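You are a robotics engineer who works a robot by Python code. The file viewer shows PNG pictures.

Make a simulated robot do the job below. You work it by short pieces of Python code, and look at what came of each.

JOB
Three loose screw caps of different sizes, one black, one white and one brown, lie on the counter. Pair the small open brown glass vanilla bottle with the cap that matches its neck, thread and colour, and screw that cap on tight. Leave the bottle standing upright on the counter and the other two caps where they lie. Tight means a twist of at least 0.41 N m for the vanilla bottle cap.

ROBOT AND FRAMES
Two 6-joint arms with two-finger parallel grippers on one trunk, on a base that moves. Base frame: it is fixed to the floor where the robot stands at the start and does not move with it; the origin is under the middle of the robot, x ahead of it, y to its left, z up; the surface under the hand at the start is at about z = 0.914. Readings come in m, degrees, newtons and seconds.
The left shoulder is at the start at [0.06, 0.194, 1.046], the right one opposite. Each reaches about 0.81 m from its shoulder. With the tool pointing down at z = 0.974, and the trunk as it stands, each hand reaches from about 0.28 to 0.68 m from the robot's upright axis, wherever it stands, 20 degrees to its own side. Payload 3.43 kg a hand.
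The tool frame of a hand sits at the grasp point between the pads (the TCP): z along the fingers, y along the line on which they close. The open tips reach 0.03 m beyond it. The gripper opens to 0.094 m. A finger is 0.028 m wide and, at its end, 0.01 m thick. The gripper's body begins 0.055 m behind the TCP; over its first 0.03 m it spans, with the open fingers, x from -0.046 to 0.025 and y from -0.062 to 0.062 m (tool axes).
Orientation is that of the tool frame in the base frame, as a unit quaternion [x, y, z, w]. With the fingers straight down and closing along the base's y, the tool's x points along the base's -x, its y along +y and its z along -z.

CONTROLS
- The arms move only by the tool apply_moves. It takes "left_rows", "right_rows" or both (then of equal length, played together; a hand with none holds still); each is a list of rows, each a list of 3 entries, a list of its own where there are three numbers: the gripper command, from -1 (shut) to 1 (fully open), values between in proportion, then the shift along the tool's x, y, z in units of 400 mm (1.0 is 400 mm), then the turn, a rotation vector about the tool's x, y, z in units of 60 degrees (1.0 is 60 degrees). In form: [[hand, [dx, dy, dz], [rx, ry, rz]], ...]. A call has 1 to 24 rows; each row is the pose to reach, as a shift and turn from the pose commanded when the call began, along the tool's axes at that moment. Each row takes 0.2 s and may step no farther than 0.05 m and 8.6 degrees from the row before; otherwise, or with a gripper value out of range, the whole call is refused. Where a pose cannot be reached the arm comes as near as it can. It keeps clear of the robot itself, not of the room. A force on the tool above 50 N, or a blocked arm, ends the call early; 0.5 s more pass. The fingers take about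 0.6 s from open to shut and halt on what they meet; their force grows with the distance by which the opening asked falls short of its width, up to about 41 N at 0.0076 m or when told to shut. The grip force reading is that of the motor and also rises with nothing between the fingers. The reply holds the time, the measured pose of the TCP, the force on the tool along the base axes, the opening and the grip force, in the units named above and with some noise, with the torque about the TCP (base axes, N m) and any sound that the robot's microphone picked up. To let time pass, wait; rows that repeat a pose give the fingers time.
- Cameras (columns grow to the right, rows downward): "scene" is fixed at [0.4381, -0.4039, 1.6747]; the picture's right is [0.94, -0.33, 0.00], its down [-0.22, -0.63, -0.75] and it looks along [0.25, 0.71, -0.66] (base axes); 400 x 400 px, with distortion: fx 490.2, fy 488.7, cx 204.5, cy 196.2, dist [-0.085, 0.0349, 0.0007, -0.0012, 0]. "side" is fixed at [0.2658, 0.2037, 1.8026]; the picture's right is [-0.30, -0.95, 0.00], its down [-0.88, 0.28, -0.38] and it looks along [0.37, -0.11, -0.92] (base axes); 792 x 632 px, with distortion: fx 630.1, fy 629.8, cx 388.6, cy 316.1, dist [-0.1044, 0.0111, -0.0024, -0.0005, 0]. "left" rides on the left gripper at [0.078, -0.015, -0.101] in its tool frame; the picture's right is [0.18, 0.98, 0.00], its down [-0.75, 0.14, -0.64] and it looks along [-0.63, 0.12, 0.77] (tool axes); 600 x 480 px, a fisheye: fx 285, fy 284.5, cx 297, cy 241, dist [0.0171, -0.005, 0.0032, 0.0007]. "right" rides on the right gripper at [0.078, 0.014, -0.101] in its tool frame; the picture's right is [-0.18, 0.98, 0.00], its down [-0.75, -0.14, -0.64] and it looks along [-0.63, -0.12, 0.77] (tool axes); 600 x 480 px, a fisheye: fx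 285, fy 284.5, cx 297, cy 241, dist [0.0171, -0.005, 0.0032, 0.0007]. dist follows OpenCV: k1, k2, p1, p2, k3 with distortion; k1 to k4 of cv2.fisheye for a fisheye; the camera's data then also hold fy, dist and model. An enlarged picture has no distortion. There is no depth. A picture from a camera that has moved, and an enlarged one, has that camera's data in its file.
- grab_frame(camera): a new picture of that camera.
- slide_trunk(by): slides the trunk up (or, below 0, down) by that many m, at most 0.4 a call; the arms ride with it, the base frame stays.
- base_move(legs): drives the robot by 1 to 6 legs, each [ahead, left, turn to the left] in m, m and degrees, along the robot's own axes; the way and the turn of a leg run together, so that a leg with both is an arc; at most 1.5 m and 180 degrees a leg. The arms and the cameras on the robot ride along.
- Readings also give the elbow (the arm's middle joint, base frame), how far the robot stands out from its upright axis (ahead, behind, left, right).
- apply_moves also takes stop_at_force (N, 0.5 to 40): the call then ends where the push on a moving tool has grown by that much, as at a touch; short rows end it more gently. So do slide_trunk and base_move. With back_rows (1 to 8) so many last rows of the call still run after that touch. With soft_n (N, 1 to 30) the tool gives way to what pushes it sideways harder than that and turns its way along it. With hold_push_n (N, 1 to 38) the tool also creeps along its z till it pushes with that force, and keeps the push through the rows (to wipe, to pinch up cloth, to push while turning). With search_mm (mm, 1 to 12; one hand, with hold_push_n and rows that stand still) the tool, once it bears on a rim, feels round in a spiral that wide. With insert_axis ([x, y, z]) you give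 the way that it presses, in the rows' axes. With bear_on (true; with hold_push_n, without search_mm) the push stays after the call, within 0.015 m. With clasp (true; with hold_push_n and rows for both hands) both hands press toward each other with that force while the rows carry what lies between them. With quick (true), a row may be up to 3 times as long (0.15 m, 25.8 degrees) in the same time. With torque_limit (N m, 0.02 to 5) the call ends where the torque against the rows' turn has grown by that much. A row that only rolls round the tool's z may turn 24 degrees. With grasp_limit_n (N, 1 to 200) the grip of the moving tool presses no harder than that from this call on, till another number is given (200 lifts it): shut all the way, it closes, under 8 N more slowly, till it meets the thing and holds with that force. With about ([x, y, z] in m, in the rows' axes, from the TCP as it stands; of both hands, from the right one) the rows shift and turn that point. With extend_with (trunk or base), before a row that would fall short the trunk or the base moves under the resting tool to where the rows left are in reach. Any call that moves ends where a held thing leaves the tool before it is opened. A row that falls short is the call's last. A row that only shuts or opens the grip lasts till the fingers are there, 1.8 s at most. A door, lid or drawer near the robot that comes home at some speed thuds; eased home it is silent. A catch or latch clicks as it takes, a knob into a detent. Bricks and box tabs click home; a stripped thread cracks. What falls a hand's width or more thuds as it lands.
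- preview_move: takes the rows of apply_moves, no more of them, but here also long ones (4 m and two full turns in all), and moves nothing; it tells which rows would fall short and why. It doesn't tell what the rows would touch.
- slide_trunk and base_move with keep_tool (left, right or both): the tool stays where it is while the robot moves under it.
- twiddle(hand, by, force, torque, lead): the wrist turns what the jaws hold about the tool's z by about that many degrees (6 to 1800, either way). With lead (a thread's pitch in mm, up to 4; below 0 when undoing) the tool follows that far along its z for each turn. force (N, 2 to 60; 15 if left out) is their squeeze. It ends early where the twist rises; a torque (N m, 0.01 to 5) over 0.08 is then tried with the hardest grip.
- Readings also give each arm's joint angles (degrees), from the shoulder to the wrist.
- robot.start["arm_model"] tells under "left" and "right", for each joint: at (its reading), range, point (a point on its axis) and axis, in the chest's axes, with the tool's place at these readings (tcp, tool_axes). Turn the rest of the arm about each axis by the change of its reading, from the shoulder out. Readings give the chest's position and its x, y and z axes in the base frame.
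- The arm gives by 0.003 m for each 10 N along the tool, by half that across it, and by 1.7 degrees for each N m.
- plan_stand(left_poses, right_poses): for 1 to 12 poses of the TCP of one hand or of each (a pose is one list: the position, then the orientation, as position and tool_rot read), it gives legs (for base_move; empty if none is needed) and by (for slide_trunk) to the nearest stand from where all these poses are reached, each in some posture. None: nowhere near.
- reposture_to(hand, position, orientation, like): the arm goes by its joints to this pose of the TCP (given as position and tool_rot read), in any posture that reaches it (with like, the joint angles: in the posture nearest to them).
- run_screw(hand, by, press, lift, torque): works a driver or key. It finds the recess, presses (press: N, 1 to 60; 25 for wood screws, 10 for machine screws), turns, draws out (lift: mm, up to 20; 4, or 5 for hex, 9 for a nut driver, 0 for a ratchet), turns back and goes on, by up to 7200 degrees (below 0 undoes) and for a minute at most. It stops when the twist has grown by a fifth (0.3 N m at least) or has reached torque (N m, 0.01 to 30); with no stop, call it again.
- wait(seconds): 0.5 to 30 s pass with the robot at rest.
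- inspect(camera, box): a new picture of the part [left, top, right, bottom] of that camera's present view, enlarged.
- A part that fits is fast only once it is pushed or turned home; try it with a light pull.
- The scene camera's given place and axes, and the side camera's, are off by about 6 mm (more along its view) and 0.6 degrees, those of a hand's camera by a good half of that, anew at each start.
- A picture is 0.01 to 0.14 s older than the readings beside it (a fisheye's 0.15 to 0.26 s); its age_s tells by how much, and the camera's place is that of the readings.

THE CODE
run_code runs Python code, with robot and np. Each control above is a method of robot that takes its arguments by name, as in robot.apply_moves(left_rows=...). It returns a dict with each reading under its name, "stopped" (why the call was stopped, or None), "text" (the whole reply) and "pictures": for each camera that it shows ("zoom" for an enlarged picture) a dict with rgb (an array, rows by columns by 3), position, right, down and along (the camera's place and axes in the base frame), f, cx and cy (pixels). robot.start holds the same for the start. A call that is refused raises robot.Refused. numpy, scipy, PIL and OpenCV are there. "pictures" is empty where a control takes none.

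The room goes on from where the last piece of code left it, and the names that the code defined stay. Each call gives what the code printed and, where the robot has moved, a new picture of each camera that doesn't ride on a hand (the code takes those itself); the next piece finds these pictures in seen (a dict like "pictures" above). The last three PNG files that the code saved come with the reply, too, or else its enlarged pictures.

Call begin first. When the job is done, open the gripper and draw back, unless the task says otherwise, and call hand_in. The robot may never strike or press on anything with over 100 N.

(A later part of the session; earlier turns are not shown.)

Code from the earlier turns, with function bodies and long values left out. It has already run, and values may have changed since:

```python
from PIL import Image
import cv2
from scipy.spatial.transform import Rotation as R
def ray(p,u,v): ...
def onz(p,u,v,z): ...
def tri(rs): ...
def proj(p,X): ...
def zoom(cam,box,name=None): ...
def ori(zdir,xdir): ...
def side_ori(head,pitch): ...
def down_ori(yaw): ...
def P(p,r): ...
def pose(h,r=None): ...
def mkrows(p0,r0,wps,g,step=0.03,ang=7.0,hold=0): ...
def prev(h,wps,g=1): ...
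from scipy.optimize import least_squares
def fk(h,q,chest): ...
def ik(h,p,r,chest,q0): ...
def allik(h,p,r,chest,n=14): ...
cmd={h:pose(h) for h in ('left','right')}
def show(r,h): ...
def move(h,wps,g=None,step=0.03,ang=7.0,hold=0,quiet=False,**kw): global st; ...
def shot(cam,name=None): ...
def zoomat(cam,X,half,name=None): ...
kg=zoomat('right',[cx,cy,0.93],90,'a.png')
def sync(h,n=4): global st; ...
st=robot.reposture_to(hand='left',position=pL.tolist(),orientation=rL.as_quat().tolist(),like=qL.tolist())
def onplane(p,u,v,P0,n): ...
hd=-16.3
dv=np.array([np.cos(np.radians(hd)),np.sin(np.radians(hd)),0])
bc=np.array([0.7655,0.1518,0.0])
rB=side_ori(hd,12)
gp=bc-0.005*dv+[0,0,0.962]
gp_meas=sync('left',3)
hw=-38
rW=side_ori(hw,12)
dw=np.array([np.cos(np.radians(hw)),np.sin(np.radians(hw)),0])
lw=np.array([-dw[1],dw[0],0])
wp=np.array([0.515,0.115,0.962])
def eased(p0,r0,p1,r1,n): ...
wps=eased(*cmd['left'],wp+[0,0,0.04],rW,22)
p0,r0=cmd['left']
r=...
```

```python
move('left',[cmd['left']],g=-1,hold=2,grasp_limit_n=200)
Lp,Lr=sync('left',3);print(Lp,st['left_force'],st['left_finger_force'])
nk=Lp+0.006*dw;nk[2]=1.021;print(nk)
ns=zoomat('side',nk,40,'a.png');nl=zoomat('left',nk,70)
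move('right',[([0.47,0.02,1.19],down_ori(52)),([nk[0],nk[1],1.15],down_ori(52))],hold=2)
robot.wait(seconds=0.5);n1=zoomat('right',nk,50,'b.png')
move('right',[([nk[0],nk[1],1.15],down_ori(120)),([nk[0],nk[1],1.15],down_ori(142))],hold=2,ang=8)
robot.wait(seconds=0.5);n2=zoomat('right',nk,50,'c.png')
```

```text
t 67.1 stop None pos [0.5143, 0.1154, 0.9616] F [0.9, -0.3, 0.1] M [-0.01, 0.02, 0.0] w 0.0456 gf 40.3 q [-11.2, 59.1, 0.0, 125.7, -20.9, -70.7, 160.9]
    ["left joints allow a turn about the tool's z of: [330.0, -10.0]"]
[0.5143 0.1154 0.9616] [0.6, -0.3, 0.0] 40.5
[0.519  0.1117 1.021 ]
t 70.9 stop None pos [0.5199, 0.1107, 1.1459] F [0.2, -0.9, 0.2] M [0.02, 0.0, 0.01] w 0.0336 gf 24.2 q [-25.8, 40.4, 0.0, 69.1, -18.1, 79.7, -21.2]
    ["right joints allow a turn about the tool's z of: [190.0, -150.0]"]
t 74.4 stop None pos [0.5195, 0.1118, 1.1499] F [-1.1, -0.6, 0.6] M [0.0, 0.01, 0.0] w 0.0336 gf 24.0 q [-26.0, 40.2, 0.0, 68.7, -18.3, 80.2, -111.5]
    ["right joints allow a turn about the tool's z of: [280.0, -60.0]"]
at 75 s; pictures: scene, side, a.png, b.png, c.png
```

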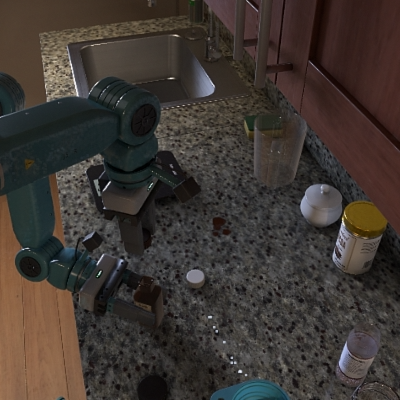

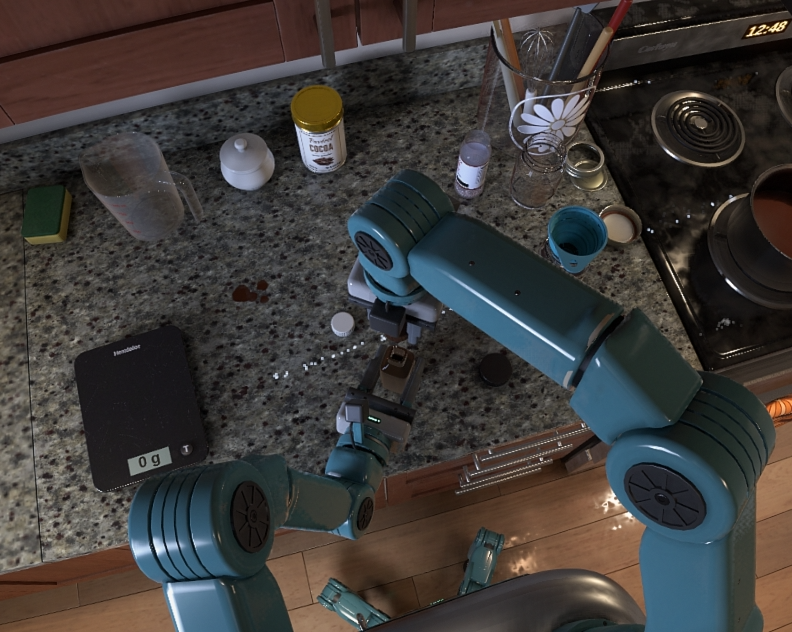

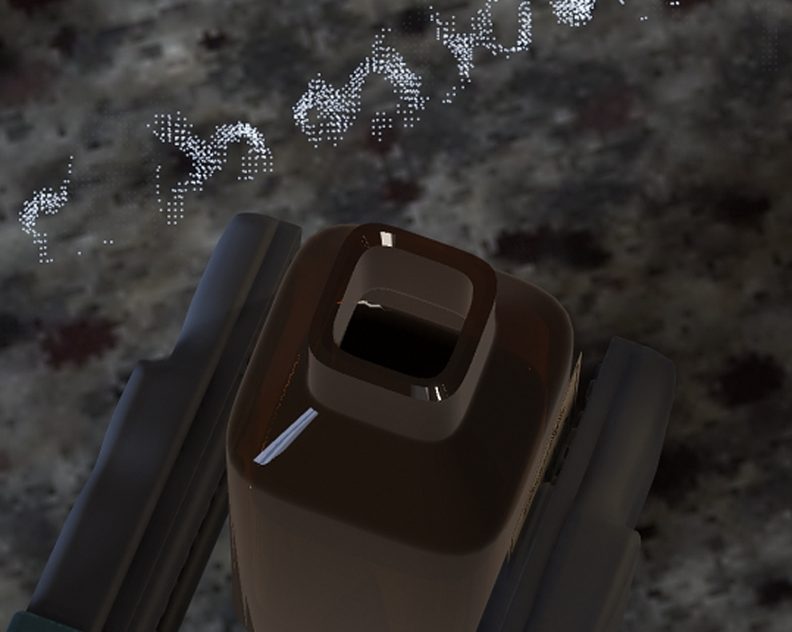

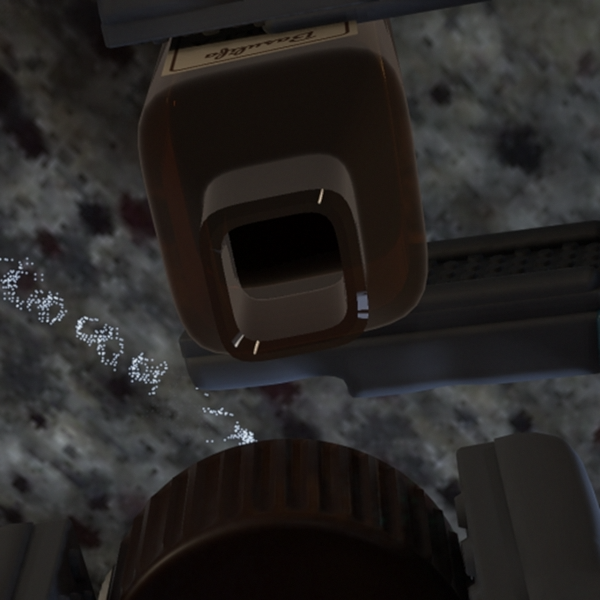

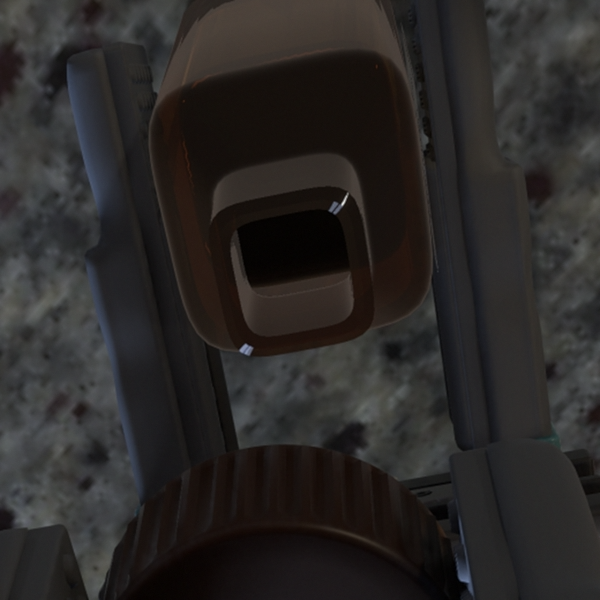

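```python
move('right',[([nk[0],nk[1],1.15],down_ori(52)),([nk[0],nk[1],1.15],down_ori(-38))],hold=2,ang=8)
robot.wait(seconds=0.5);n3=zoomat('right',nk,50,'a.png')
Image.fromarray(nl['rgb']).save('b.png')
for k,u,v in [(n1,285,274),(n2,292,271),(ns,403,312)]: print(onz(k,u,v,1.021))
print(proj(n3,nk),proj(nl,nk))
```

```text
t 80.5 stop None pos [0.52, 0.1115, 1.1482] F [-0.3, 0.8, 0.1] M [-0.04, 0.0, 0.05] w 0.0336 gf 24.1 q [-26.0, 40.2, 0.0, 68.8, -18.4, 80.3, 68.5]
    ["right joints allow a turn about the tool's z of: [100.0, -240.0]"]
[0.516  0.1057 1.021 ]
[0.5248 0.1074 1.021 ]
[0.5202 0.1113 1.021 ]
[[302.2117 319.757 ]] [[280.2159 345.624 ]]
at 81 s; pictures: scene, side, a.png, b.png
```

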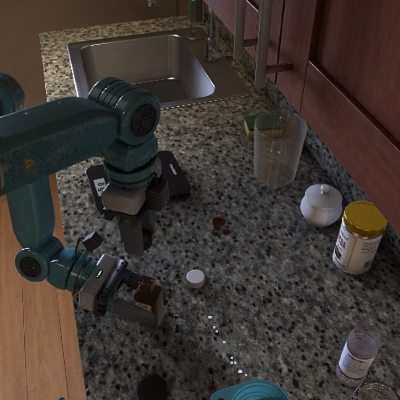

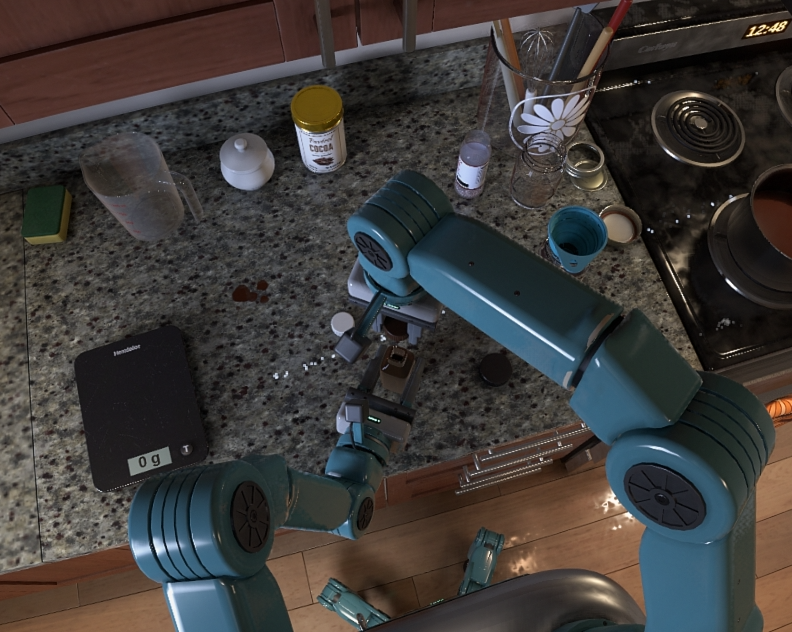

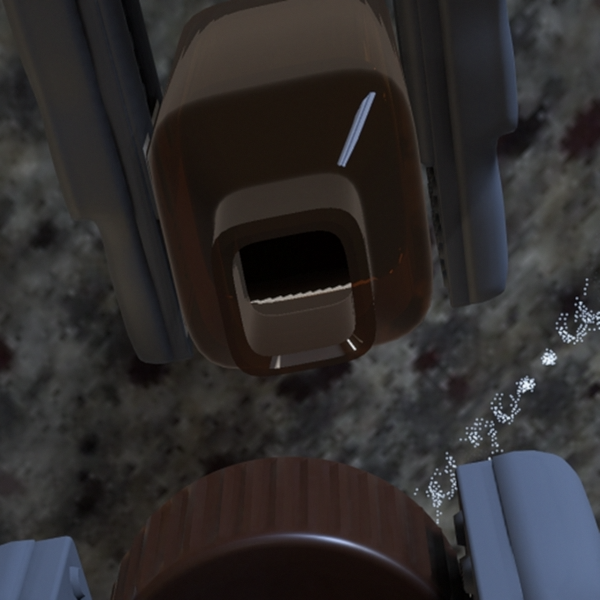

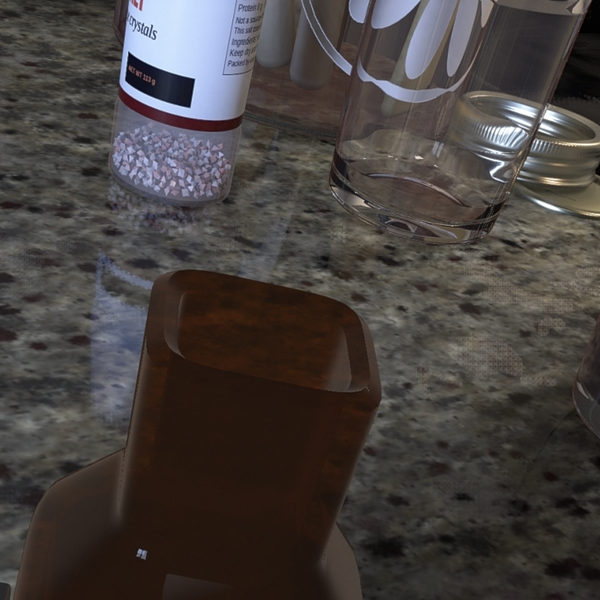

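```python
a2=onz(n2,292,271,1.021);a3=onz(n3,294,292,1.021);print(a2,a3,(a2+a3)/2)
print(tri([ray(nl,262,330),ray(ns,403,312)]))
N=(a2+a3)/2
move('right',[([N[0],N[1],1.15],down_ori(52)),([N[0],N[1],1.10],down_ori(52))],ang=8,step=0.02,hold=1)
move('right',[([N[0],N[1],1.064],down_ori(52))],step=0.004,hold=1,stop_at_force=3)
Rp,Rr_=sync('right',3);print(Rp,Rr_.as_matrix()[:,2])
m1=zoomat('left',N+[0,0,0.008],90,'a.png');m2=zoomat('right',N,90,'b.png');m3=zoomat('scene',N+[0,0,0.02],60,'c.png')
```

```text
[0.5248 0.1074 1.021 ] [0.5155 0.1139 1.021 ] [0.5202 0.1107 1.021 ]
(array([0.5207, 0.1117, 1.0212]), [0.0007, 0.0007])
t 84.5 stop None pos [0.5214, 0.1117, 1.1007] F [-0.1, 0.0, -0.5] M [0.03, 0.02, 0.0] w 0.0336 gf 24.2 q [-24.1, 41.8, 0.0, 75.6, -19.1, 71.9, -20.2]
    ["right joints allow a turn about the tool's z of: [190.0, -150.0]"]
t 86.7 stop None pos [0.5221, 0.111, 1.0633] F [-0.3, -0.2, -0.6] M [0.01, 0.01, 0.03] w 0.0336 gf 23.8 q [-22.7, 43.7, 0.0, 79.5, -20.1, 66.1, -19.2]
    ["right joints allow a turn about the tool's z of: [190.0, -150.0]"]
[0.5219 0.111  1.0634] [ 0.0027  0.0035 -1.    ]
at 88 s; pictures: scene, side, a.png, b.png, c.png
```

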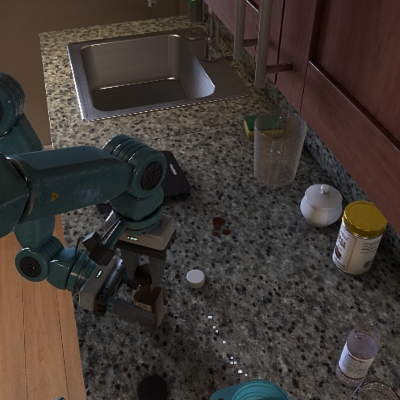

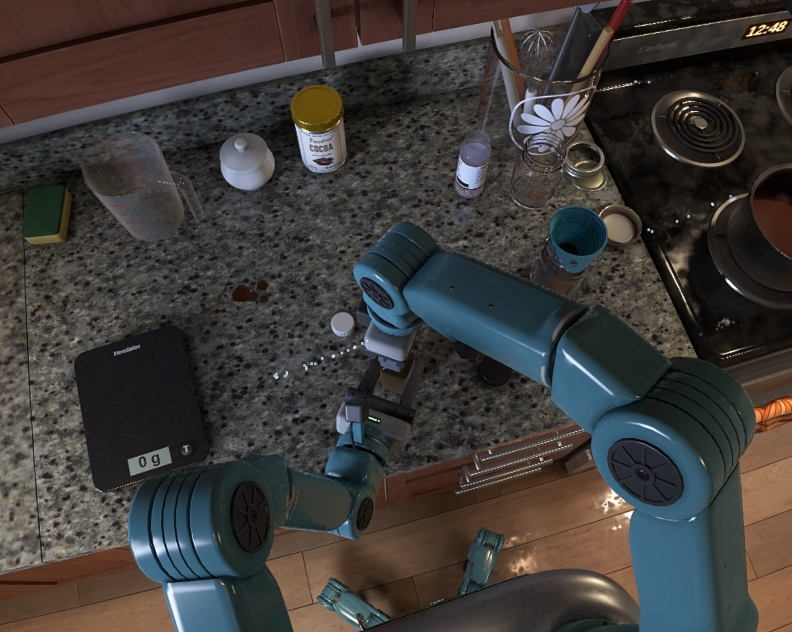

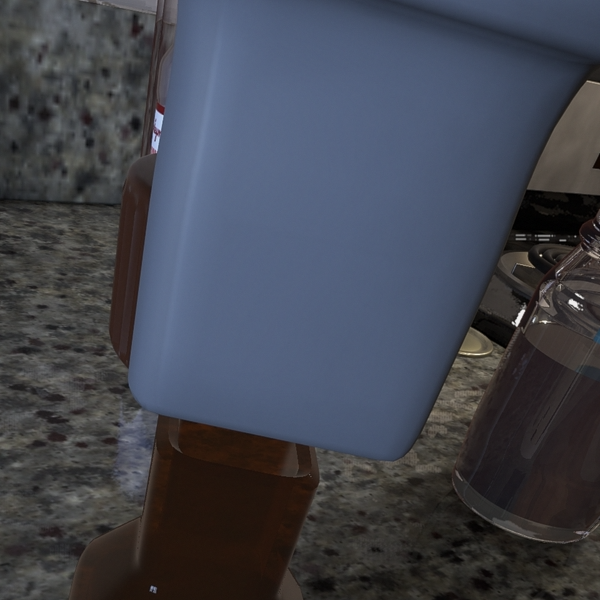

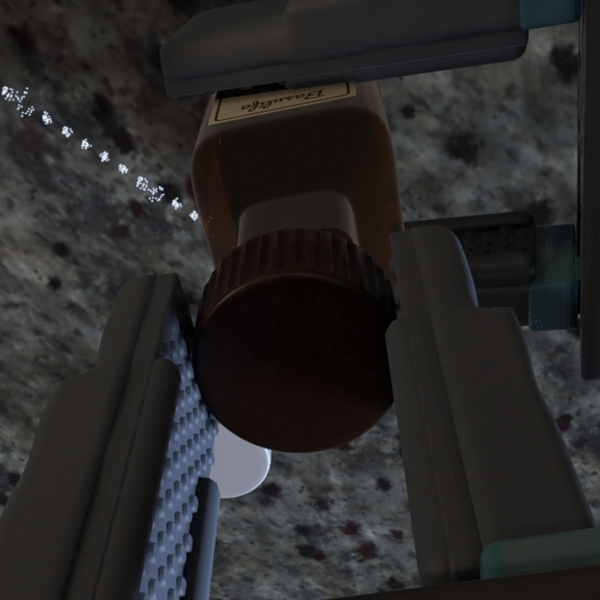

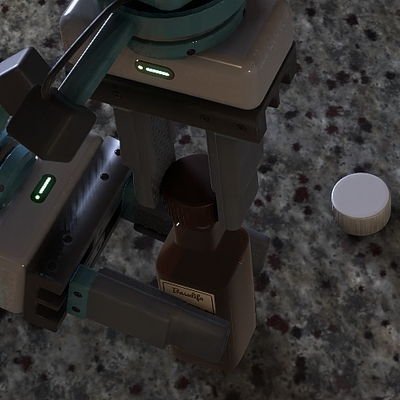

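```python
def servo(h,p,r,n=3,tol=0.0005):
    for i in range(n):
        pm,rm=sync(h,2)
        e=np.array(p)-pm;er=r*rm.inv()
        if np.linalg.norm(e)<tol and np.degrees(er.magnitude())<0.25: break
        move(h,[(cmd[h][0]+e,er*cmd[h][1])],hold=1,quiet=True)
    pm,rm=sync(h,2);print('at',pm,'err',np.array(p)-pm,np.degrees((r*rm.inv()).as_rotvec()))
    return pm,rm
move('right',[([N[0],N[1],1.064],down_ori(150))],ang=8,hold=1)
pm,rm=servo('right',[N[0],N[1],1.062],down_ori(150))
m1=zoomat('left',N+[0,0,0.008],90,'a.png');m2=zoomat('right',N,90,'b.png');m3=zoomat('scene',N+[0,0,0.02],60,'c.png')
```

```text
t 91.2 stop None pos [0.5221, 0.1097, 1.0641] F [-0.1, 0.2, 0.0] M [0.04, 0.0, 0.01] w 0.0336 gf 23.8 q [-22.6, 43.7, 0.0, 79.6, -20.1, 65.9, -117.7]
    ["right joints allow a turn about the tool's z of: [290.0, -50.0]"]
at [0.5195 0.11   1.0615] err [0.0007 0.0007 0.0005] [ 0.2213 -0.0593  0.1285]
at 97 s; pictures: scene, side, a.png, b.png, c.png
```

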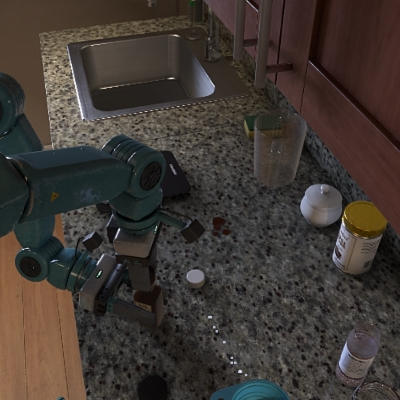

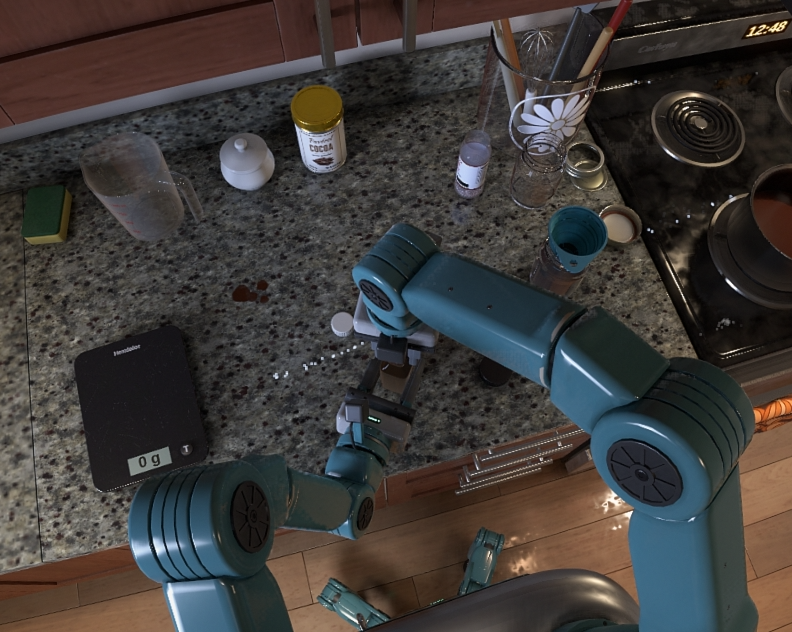

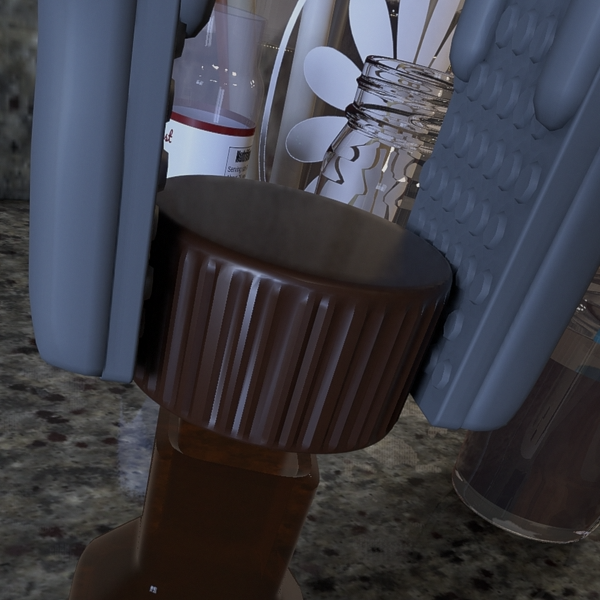

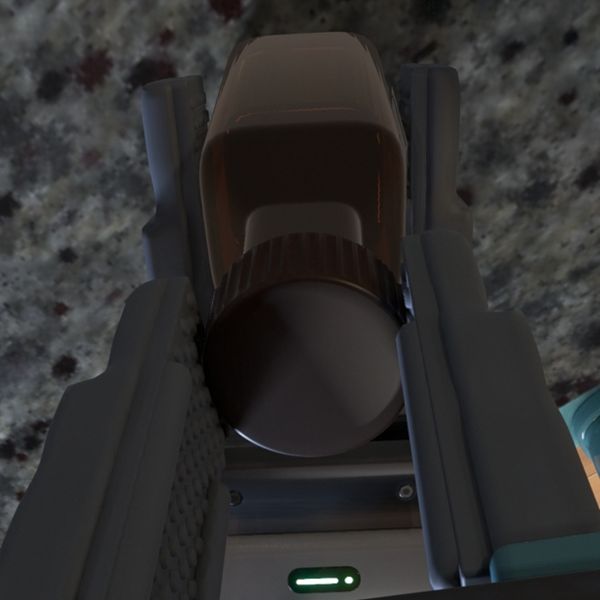

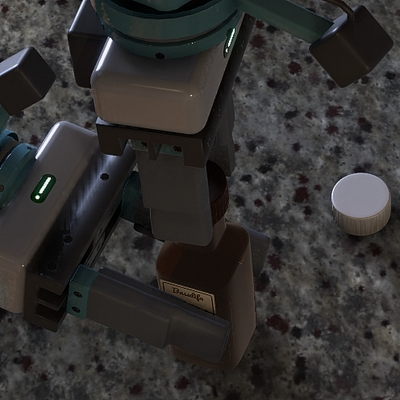

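```python
def circ(c,r_,n=90):
    a=np.linspace(0,2*np.pi,n);return np.array(c)+np.stack([r_*np.cos(a),r_*np.sin(a),0*a],1)
def sq(c,hw_,n=90,e=5):
    a=np.linspace(0,2*np.pi,n);x=np.sign(np.cos(a))*np.abs(np.cos(a))**(2/e)*hw_;y=np.sign(np.sin(a))*np.abs(np.sin(a))**(2/e)*hw_
    return np.array(c)+x[:,None]*dw+y[:,None]*lw
def overlay(p,curves,name,gain=1.5):
    im=np.clip(p['rgb'].astype(float)*gain,0,255).astype(np.uint8).copy()
    for c,col in curves: cv2.polylines(im,[np.round(proj(p,c)*16).astype(np.int32)],False,col,1,cv2.LINE_AA,4)
    Image.fromarray(im).save(name)
Nl=onz(nl,262,330,1.0212);print('neck by left cam',Nl)
off=Nl-N;off[2]=0
ct=pm-[0,0,0.017]+off;cb=pm-[0,0,0.034]+off
overlay(m1,[(circ(ct,0.017),(0,255,0)),(circ(cb,0.017),(0,255,0)),(sq(Nl,0.0108),(255,255,0))],'a.png')
o,d=ray(m1,305,232);print('cap top ray',o,d, 'lateral offset at neck distance',(onplane(m1,305,232,Nl,dw)-Nl)@lw,onplane(m1,305,232,Nl,dw))
```

```text
neck by left cam [0.5214 0.1119 1.0212]
cap top ray [0.4582 0.1772 1.0604] [ 0.6688 -0.7169 -0.1968] lateral offset at neck distance -0.0017057071526471995 [0.5204 0.1105 1.0421]
at 97 s; pictures: a.png
```

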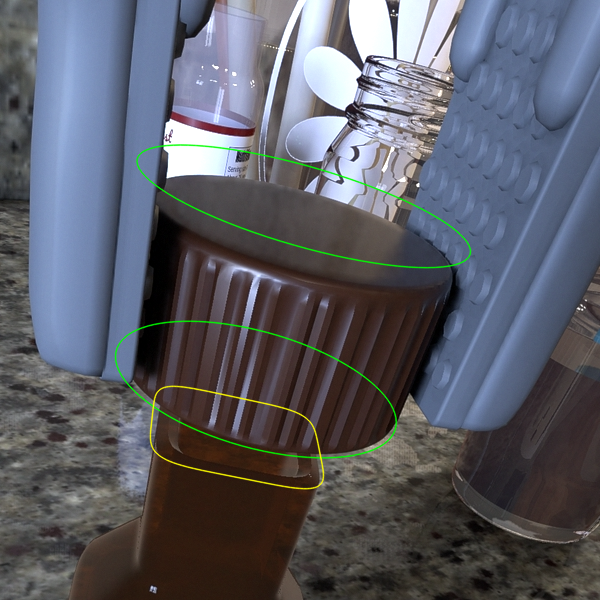

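```python
# cap top outline in right cam (m2): fit centre in the tool frame
pts=[(204,360),(305,457),(305,282),(240,436),(372,433),(232,305),(380,310)]
for zt in (0.017,0.019):
    Q=[]
    for uv in pts:
        o,d=ray(m2,*uv);o=rm.inv().apply(o-pm);d=rm.inv().apply(d);Q.append((o+d*(zt-o[2])/d[2])[:2])
    Q=np.array(Q);s=least_squares(lambda x:np.linalg.norm(Q-x[:2],axis=1)-x[2],[0,0,0.017]);print(zt,s.x,s.fun)
for k,u,v in [(n2,292,271),(n3,294,292)]: print(np.linalg.norm(onz(k,u-75,v+10,1.021)-onz(k,u+75,v-10,1.021)))
```

```text
0.017 [ 0.0026 -0.0002  0.0167] [-0.0002  0.0002 -0.0001 -0.     -0.0002  0.0002  0.0001]
0.019 [ 0.0014 -0.0004  0.017 ] [-0.0002  0.0003 -0.0001 -0.     -0.0002  0.0002  0.0001]
0.021877254140716874
0.021834569195518284
at 97 s; pictures: none, as the robot has not moved
```

```python
az=np.degrees(np.arctan2(N[1]+0.4039,N[0]-0.4381));print(az)
dyaw=az+90-150
move('right',[(cmd['right'][0],R.from_euler('z',dyaw,degrees=True)*cmd['right'][1])],ang=8,hold=1)
pm,rm=servo('right',[N[0],N[1],1.062],down_ori(az+90))
m3=zoomat('scene',N+[0,0,0.012],22)
Image.fromarray(np.clip(m3['rgb']*2.2,0,255).astype(np.uint8)).resize((900,900),Image.BICUBIC).save('a.png')
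m1=zoomat('left',N+[0,0,0.008],90,'b.png')
print(onz(k,296,293,0.93),onz(kg,305,277,0.93),m3['f'])
```

```text
80.93820098785044
t 97.6 stop None pos [0.5196, 0.1093, 1.0632] F [0.2, 0.3, 0.7] M [-0.03, -0.02, -0.05] w 0.0336 gf 23.9 q [-23.0, 43.8, 0.0, 79.5, -20.5, 66.4, -138.2]
    ["right joints allow a turn about the tool's z of: [310.0, -30.0]"]
at [0.5197 0.1102 1.0616] err [0.0005 0.0005 0.0004] [ 0.0871 -0.3517 -0.0008]
[0.5358 0.0918 0.93  ] [0.499 0.165 0.93 ] 4399.5
at 103 s; pictures: scene, side, a.png, b.png
```

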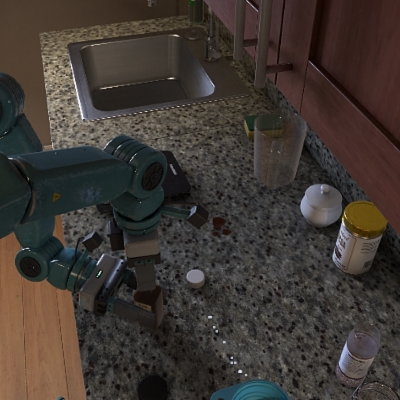

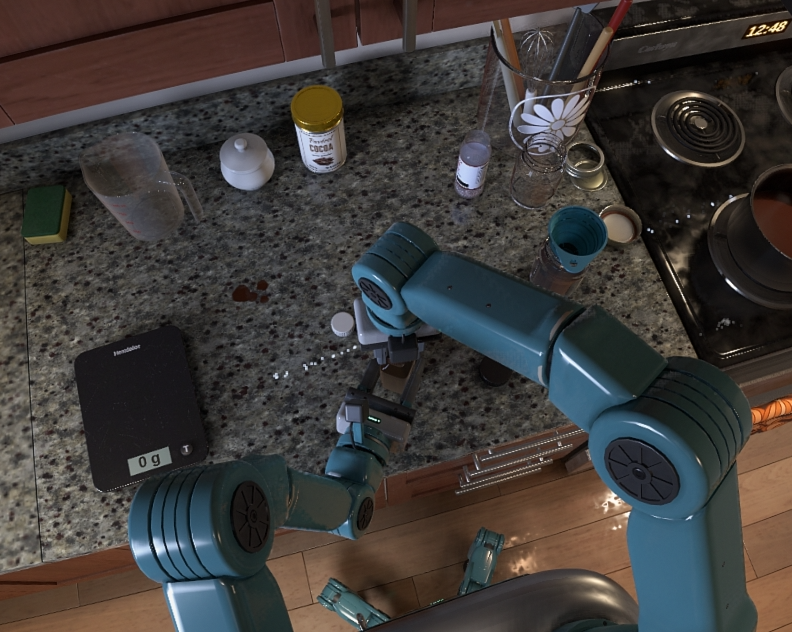

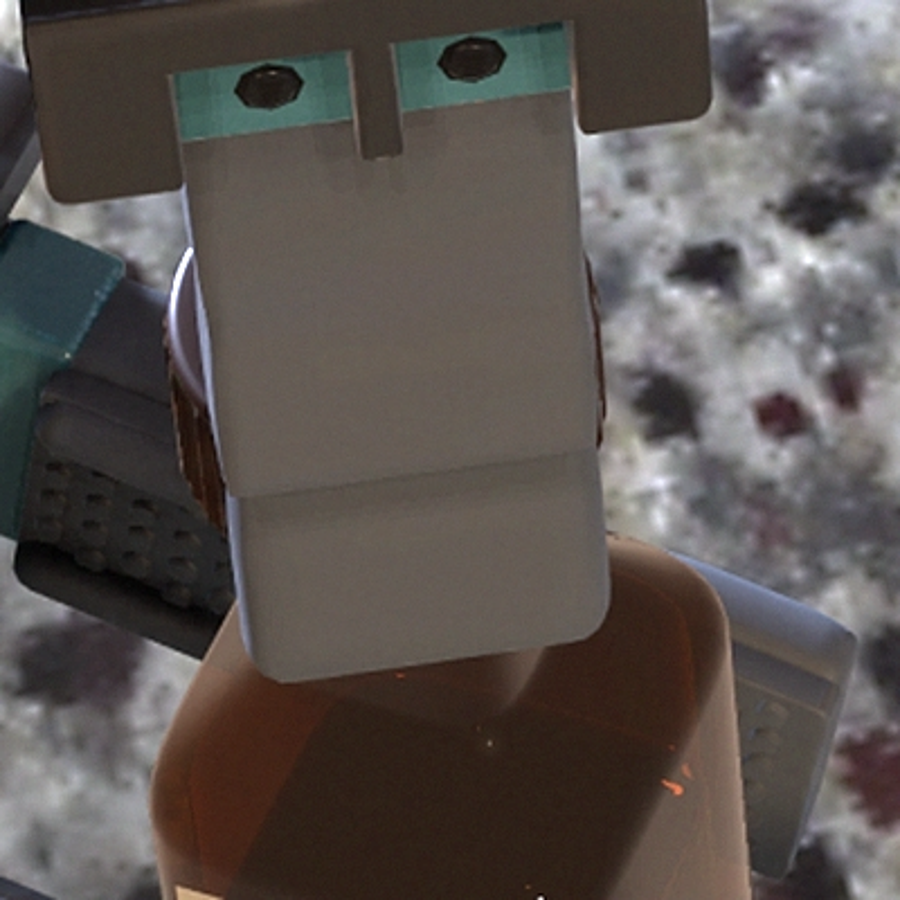

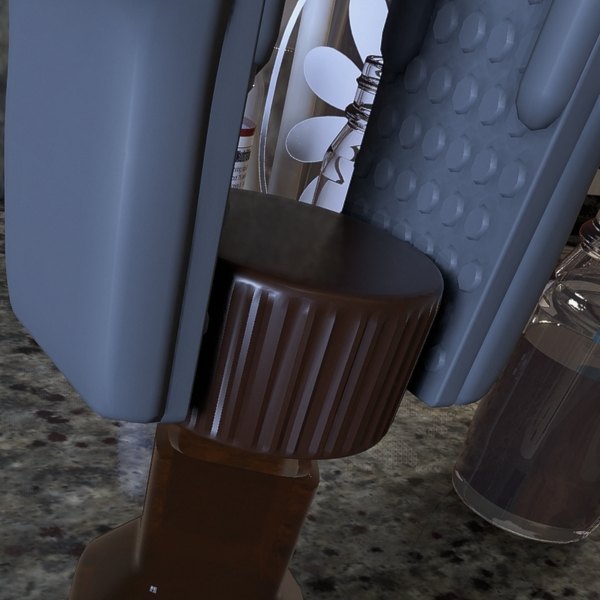

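```python
N=np.array([0.520,0.1112,1.021]);coff=np.array([-0.0012,0,0])
yaw0=az+90;r0=down_ori(yaw0)
tp=N-r0.apply(coff);tp[2]=1.060
pm,rm=servo('right',tp,r0,tol=0.0004)
p_,r_=cmd['right']
move('right',[(p_-[0,0,0.02],r_)],step=0.001,stop_at_force=3)
r=robot.wait(seconds=1);show(r,'right');show(r,'left')
m1=zoomat('left',N+[0,0,0.0],90,'a.png');m2=zoomat('right',N,90,'b.png')
```

```text
at [0.5212 0.1111 1.0619] err [-0.     -0.0001 -0.0019] [ 0.078  -0.4659 -0.0008]
resync 0.0038945632317817307 0.2631647214867737
t 113.2 stop stopped in row 19 (right hand): the force on the tool changed by as much as was asked; the commanded pose now lies on the row's line, as far along as the tool got pos [0.5215, 0.1107, 1.0456] F [0.0, -1.1, -0.6] M [-0.07, -0.06, -0.02] w 0.0336 gf 23.2 q [-22.2, 45.3, 0.0, 80.4, -20.7, 64.1, -137.9]
    ["right joints allow a turn about the tool's z of: [310.0, -30.0]", "stopped in row 19 (right hand): the force on the tool changed by as much as was asked; the commanded pose now lies on the row's line, as far along as the tool got"]
t 114.2 stop None pos [0.5216, 0.1107, 1.0456] F [-1.1, -0.3, -0.1] M [-0.04, -0.06, -0.01] w 0.0336 gf 24.1 q [-22.2, 45.3, 0.0, 80.4, -20.7, 64.1, -138.0]
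t 114.2 stop None pos [0.5144, 0.1157, 0.9616] F [0.6, 0.3, 0.7] M [0.05, 0.06, 0.02] w 0.0456 gf 40.2 q [-11.1, 59.0, 0.0, 125.7, -20.8, -70.5, 160.8]
at 114 s; pictures: scene, side, a.png, b.png
```

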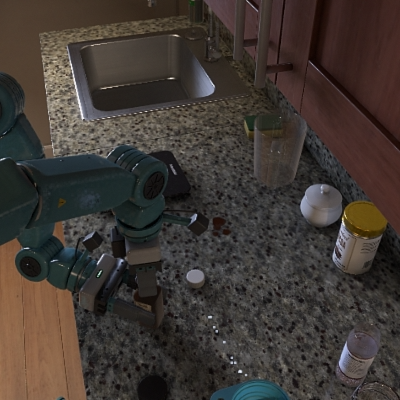

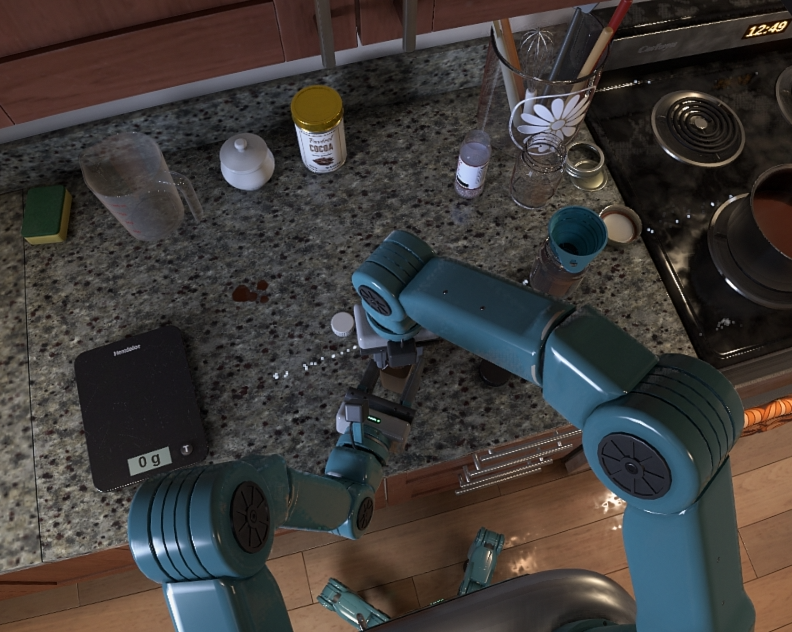

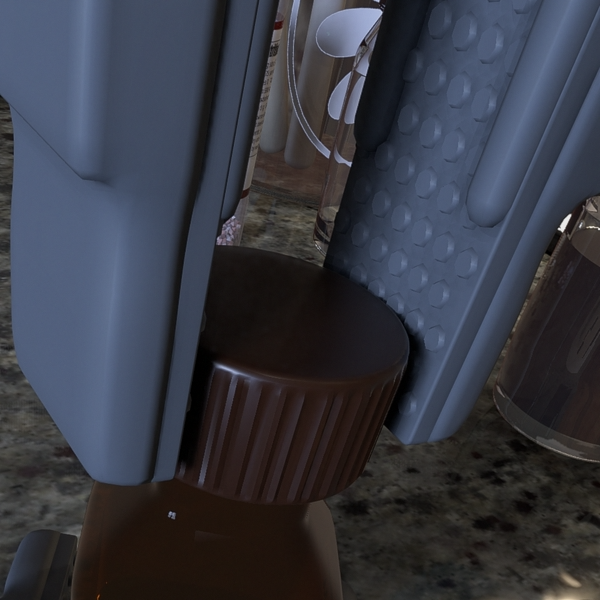

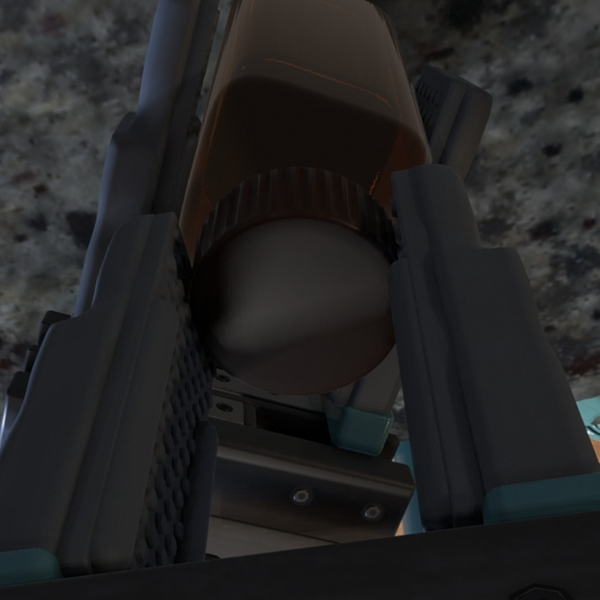

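```python
def yawof(r_): 
    x=r_.apply([1,0,0]);return np.degrees(np.arctan2(-x[1],-x[0]))
def turn(deg,stepdeg,tl,push=4,g=-1,about=None):
    global st
    n=int(np.ceil(abs(deg)/stepdeg));assert n<=24
    rows=[[g,[0,0,0],[0,0,deg*i/n/60]] for i in range(1,n+1)]
    kw=dict(torque_limit=tl,about=(coff if about is None else np.array(about)).tolist())
    if push: kw['hold_push_n']=push
    st=robot.apply_moves(right_rows=rows,**kw);show(st,'right')
    r=robot.wait(seconds=1);st=r;cmd['right']=pose('right',r)
    print('  yaw',round(yawof(cmd['right'][1]),1),'R',r['right_position'],r['right_force'],r['right_moment'],'| L',r['left_position'],r['left_force'],r['left_moment'],r['left_grip_width'])
st=robot.apply_moves(right_rows=[[-1,[0,0,0],[0,0,0]]]*3,grasp_limit_n=200);show(st,'right')
turn(90,5,0.25)
m1=zoomat('left',N+[0,0,-0.005],90,'a.png')
```

```text
t 114.8 stop None pos [0.5216, 0.111, 1.0456] F [-0.3, -2.4, 1.1] M [-0.19, 0.02, 0.01] w 0.0333 gf 39.7 q [-22.2, 45.3, 0.0, 80.5, -20.6, 63.9, -138.0]
    ["right joints allow a turn about the tool's z of: [310.0, -30.0]"]
t 119.0 stop None pos [0.5208, 0.1102, 1.0439] F [-0.8, -0.8, 3.3] M [-0.02, -0.17, 0.02] w 0.0333 gf 40.0 q [-22.0, 45.1, 0.0, 80.8, -20.5, 63.6, -47.8]
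    ["right joints allow a turn about the tool's z of: [220.0, -120.0]"]
  yaw 80.5 R [0.5208, 0.1102, 1.044] [-0.7, -1.4, 3.1] [-0.02, -0.15, 0.05] | L [0.5143, 0.1159, 0.9627] [0.7, 0.9, -0.1] [-0.01, 0.15, -0.02] 0.0456
at 120 s; pictures: scene, side, a.png
```

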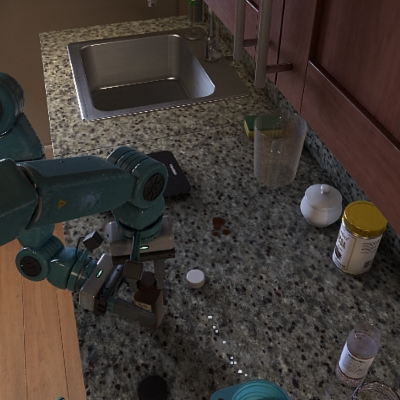

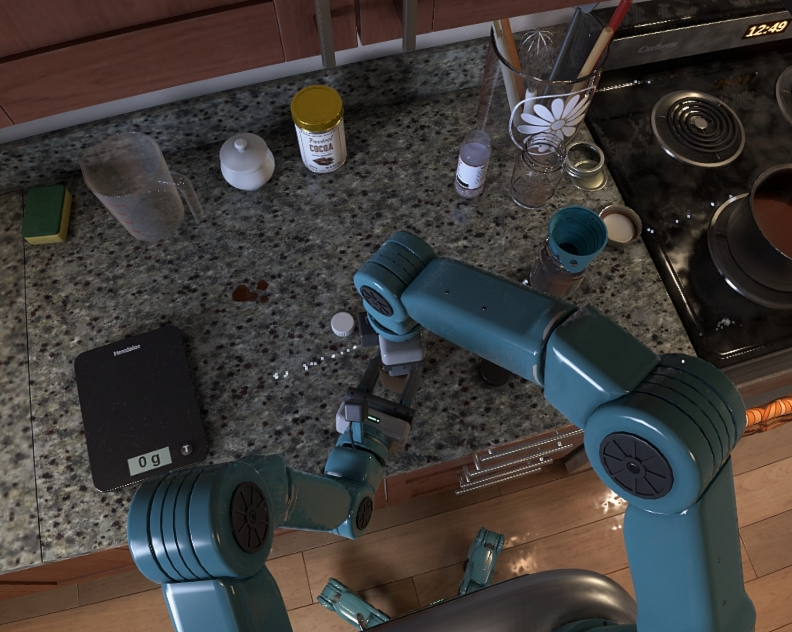

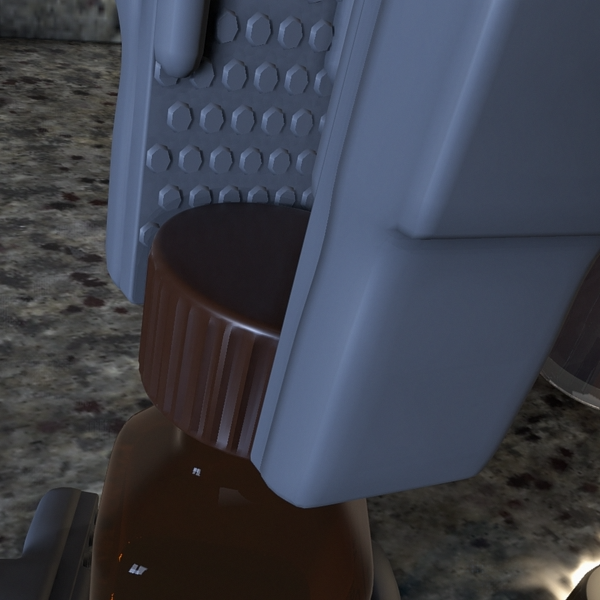

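```python
turn(100,4.5,0.25)
m1=zoomat('left',N+[0,0,-0.005],90,'a.png')
```

```text
t 124.9 stop None pos [0.5194, 0.1105, 1.0427] F [1.3, -0.5, 2.6] M [-0.1, -0.23, 0.02] w 0.0333 gf 40.5 q [-22.3, 45.1, 0.0, 81.4, -21.1, 63.2, 52.5]
    ["right joints allow a turn about the tool's z of: [120.0, -220.0]"]
  yaw -19.1 R [0.5193, 0.1105, 1.0427] [0.8, -1.4, 2.9] [-0.12, -0.26, 0.0] | L [0.5138, 0.1159, 0.9627] [-0.8, 1.5, 0.1] [0.08, 0.0, -0.04] 0.0456
at 126 s; pictures: scene, side, a.png
```

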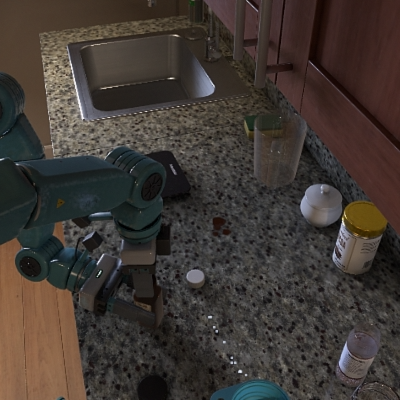

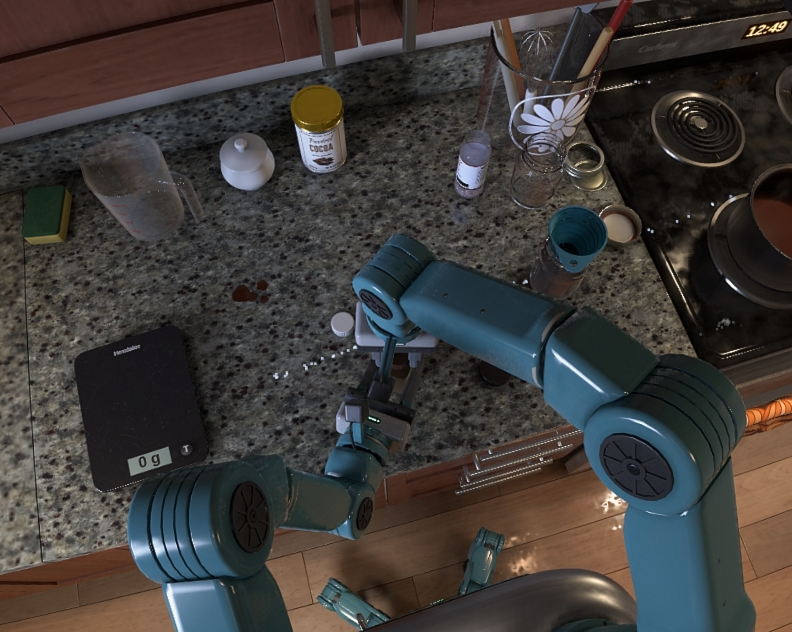

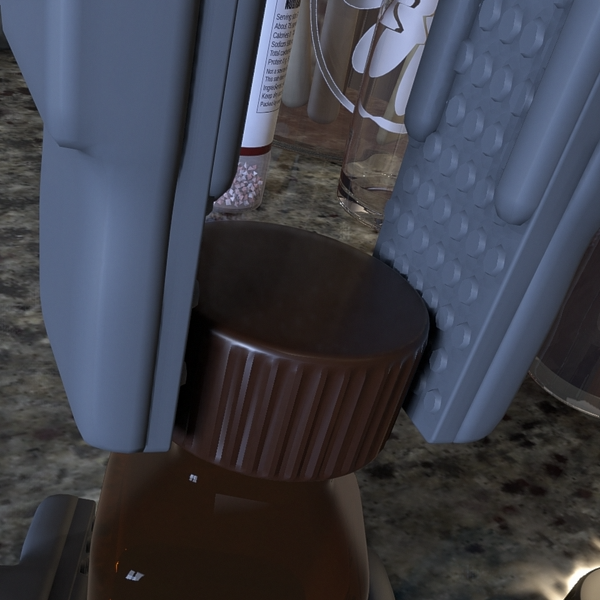

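```python
turn(54,3,0.25)
if abs(st['right_moment'][2])<0.12: turn(54,3,0.25)
m1=zoomat('left',N+[0,0,-0.005],90,'a.png')
```

```text
t 130.2 stop None pos [0.5199, 0.1117, 1.0416] F [-0.4, -1.7, 2.8] M [-0.24, -0.14, 0.09] w 0.0333 gf 40.4 q [-22.2, 45.4, 0.0, 80.8, -20.8, 63.5, 106.4]
    ["right joints allow a turn about the tool's z of: [60.0, -270.0]"]
  yaw -73.2 R [0.52, 0.1118, 1.0416] [-0.1, -3.2, 2.8] [-0.22, -0.14, 0.1] | L [0.5138, 0.1161, 0.9627] [-0.2, 2.1, -1.2] [-0.05, 0.08, -0.13] 0.0456
t 132.7 stop stopped in row 4 (right hand): the torque grew by the amount asked; the commanded pose is now the measured one pos [0.5191, 0.1124, 1.0419] F [0.0, -0.2, -0.3] M [0.0, -0.07, -0.09] w 0.0333 gf 40.3 q [-22.4, 45.4, 0.0, 80.9, -21.0, 63.5, 115.8]
    ["right joints allow a turn about the tool's z of: [50.0, -280.0]", 'stopped in row 4 (right hand): the torque grew by the amount asked; the commanded pose is now the measured one']
  yaw -82.1 R [0.5191, 0.1121, 1.0419] [0.2, -0.8, 0.5] [-0.02, -0.03, -0.12] | L [0.5136, 0.1162, 0.9627] [0.1, -0.5, -0.8] [0.0, 0.03, 0.15] 0.0456
at 134 s; pictures: scene, side, a.png
```

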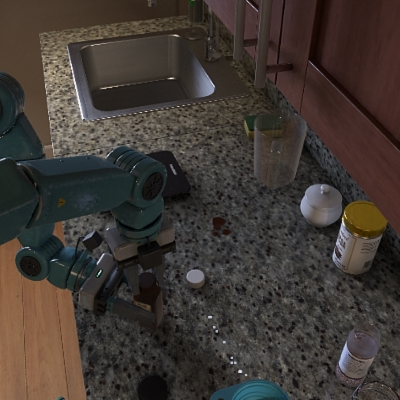

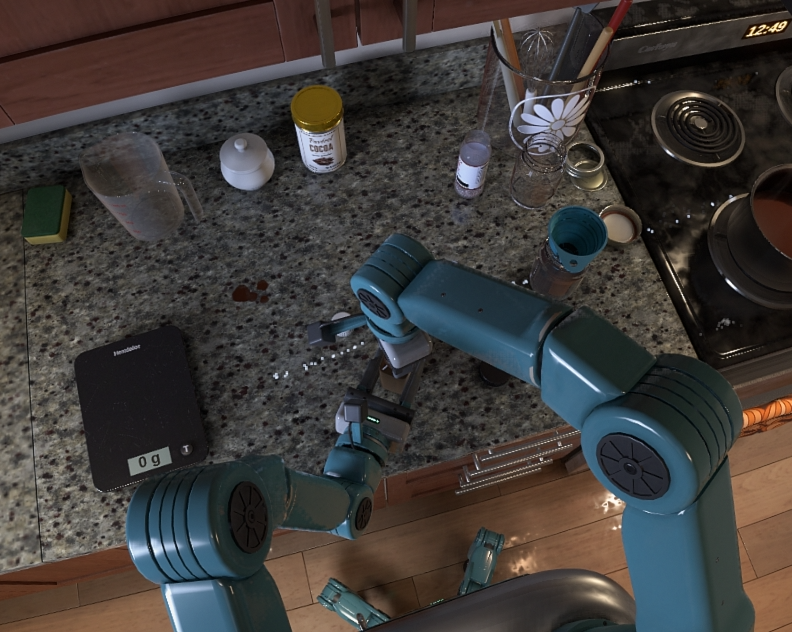

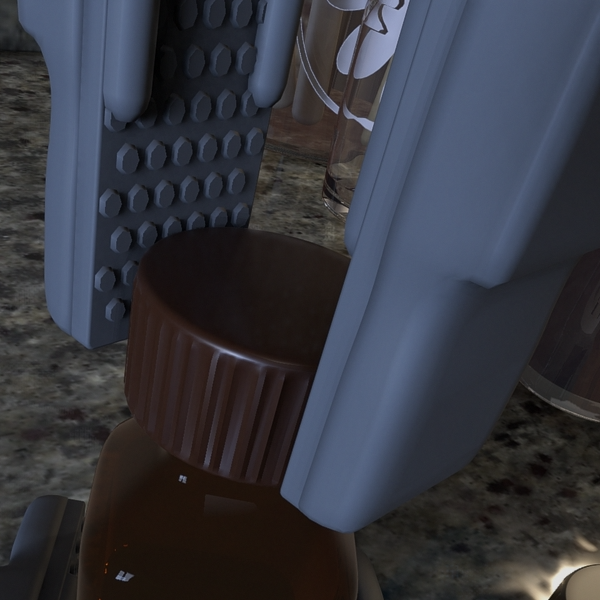

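```python
log=[]
def nudge(d):
    global st
    rows=[[-1,[0,0,0],[0,0,d/60]]]*4
    st=robot.apply_moves(right_rows=rows,about=coff.tolist())
    r=robot.wait(seconds=0.5);st=r
    y=yawof(pose('right',r)[1]);log.append((y,r['right_moment'][2],r['left_moment'][2]))
    print(round(y,1),'R',r['right_position'],r['right_force'],r['right_moment'],'| L',r['left_force'],r['left_moment'],r['right_grip_width'],r['left_grip_width'],[l for l in r['text'].split('\n') if 'sound' in l or 'hear' in l])
    return r['right_moment'][2],-r['left_moment'][2]
for i in range(12):
    a,b=nudge(1.5)
    if (a+b)/2>0.50 or max(a,b)>0.58: break
m1=zoomat('left',N+[0,0,-0.005],90,'a.png')
```

```text
-83.4 R [0.5189, 0.1121, 1.0419] [-0.8, 0.3, -0.6] [0.0, 0.02, 0.21] | L [-0.7, 0.9, -0.2] [0.02, 0.03, -0.21] 0.0333 0.0456 []
-84.9 R [0.5187, 0.112, 1.0419] [1.3, 0.1, -0.1] [-0.04, 0.0, 0.4] | L [-0.2, 0.0, -0.9] [0.0, 0.03, -0.43] 0.0333 0.0456 []
-86.7 R [0.5187, 0.112, 1.0419] [-0.7, -1.2, 0.0] [-0.01, 0.0, 0.46] | L [-0.5, 0.6, -0.5] [-0.02, -0.02, -0.47] 0.0333 0.0456 []
-88.1 R [0.5187, 0.112, 1.0419] [-0.5, 0.4, 0.2] [-0.03, 0.0, 0.51] | L [0.5, 0.7, -0.4] [0.02, 0.03, -0.53] 0.0333 0.0456 []
at 139 s; pictures: scene, side, a.png
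```

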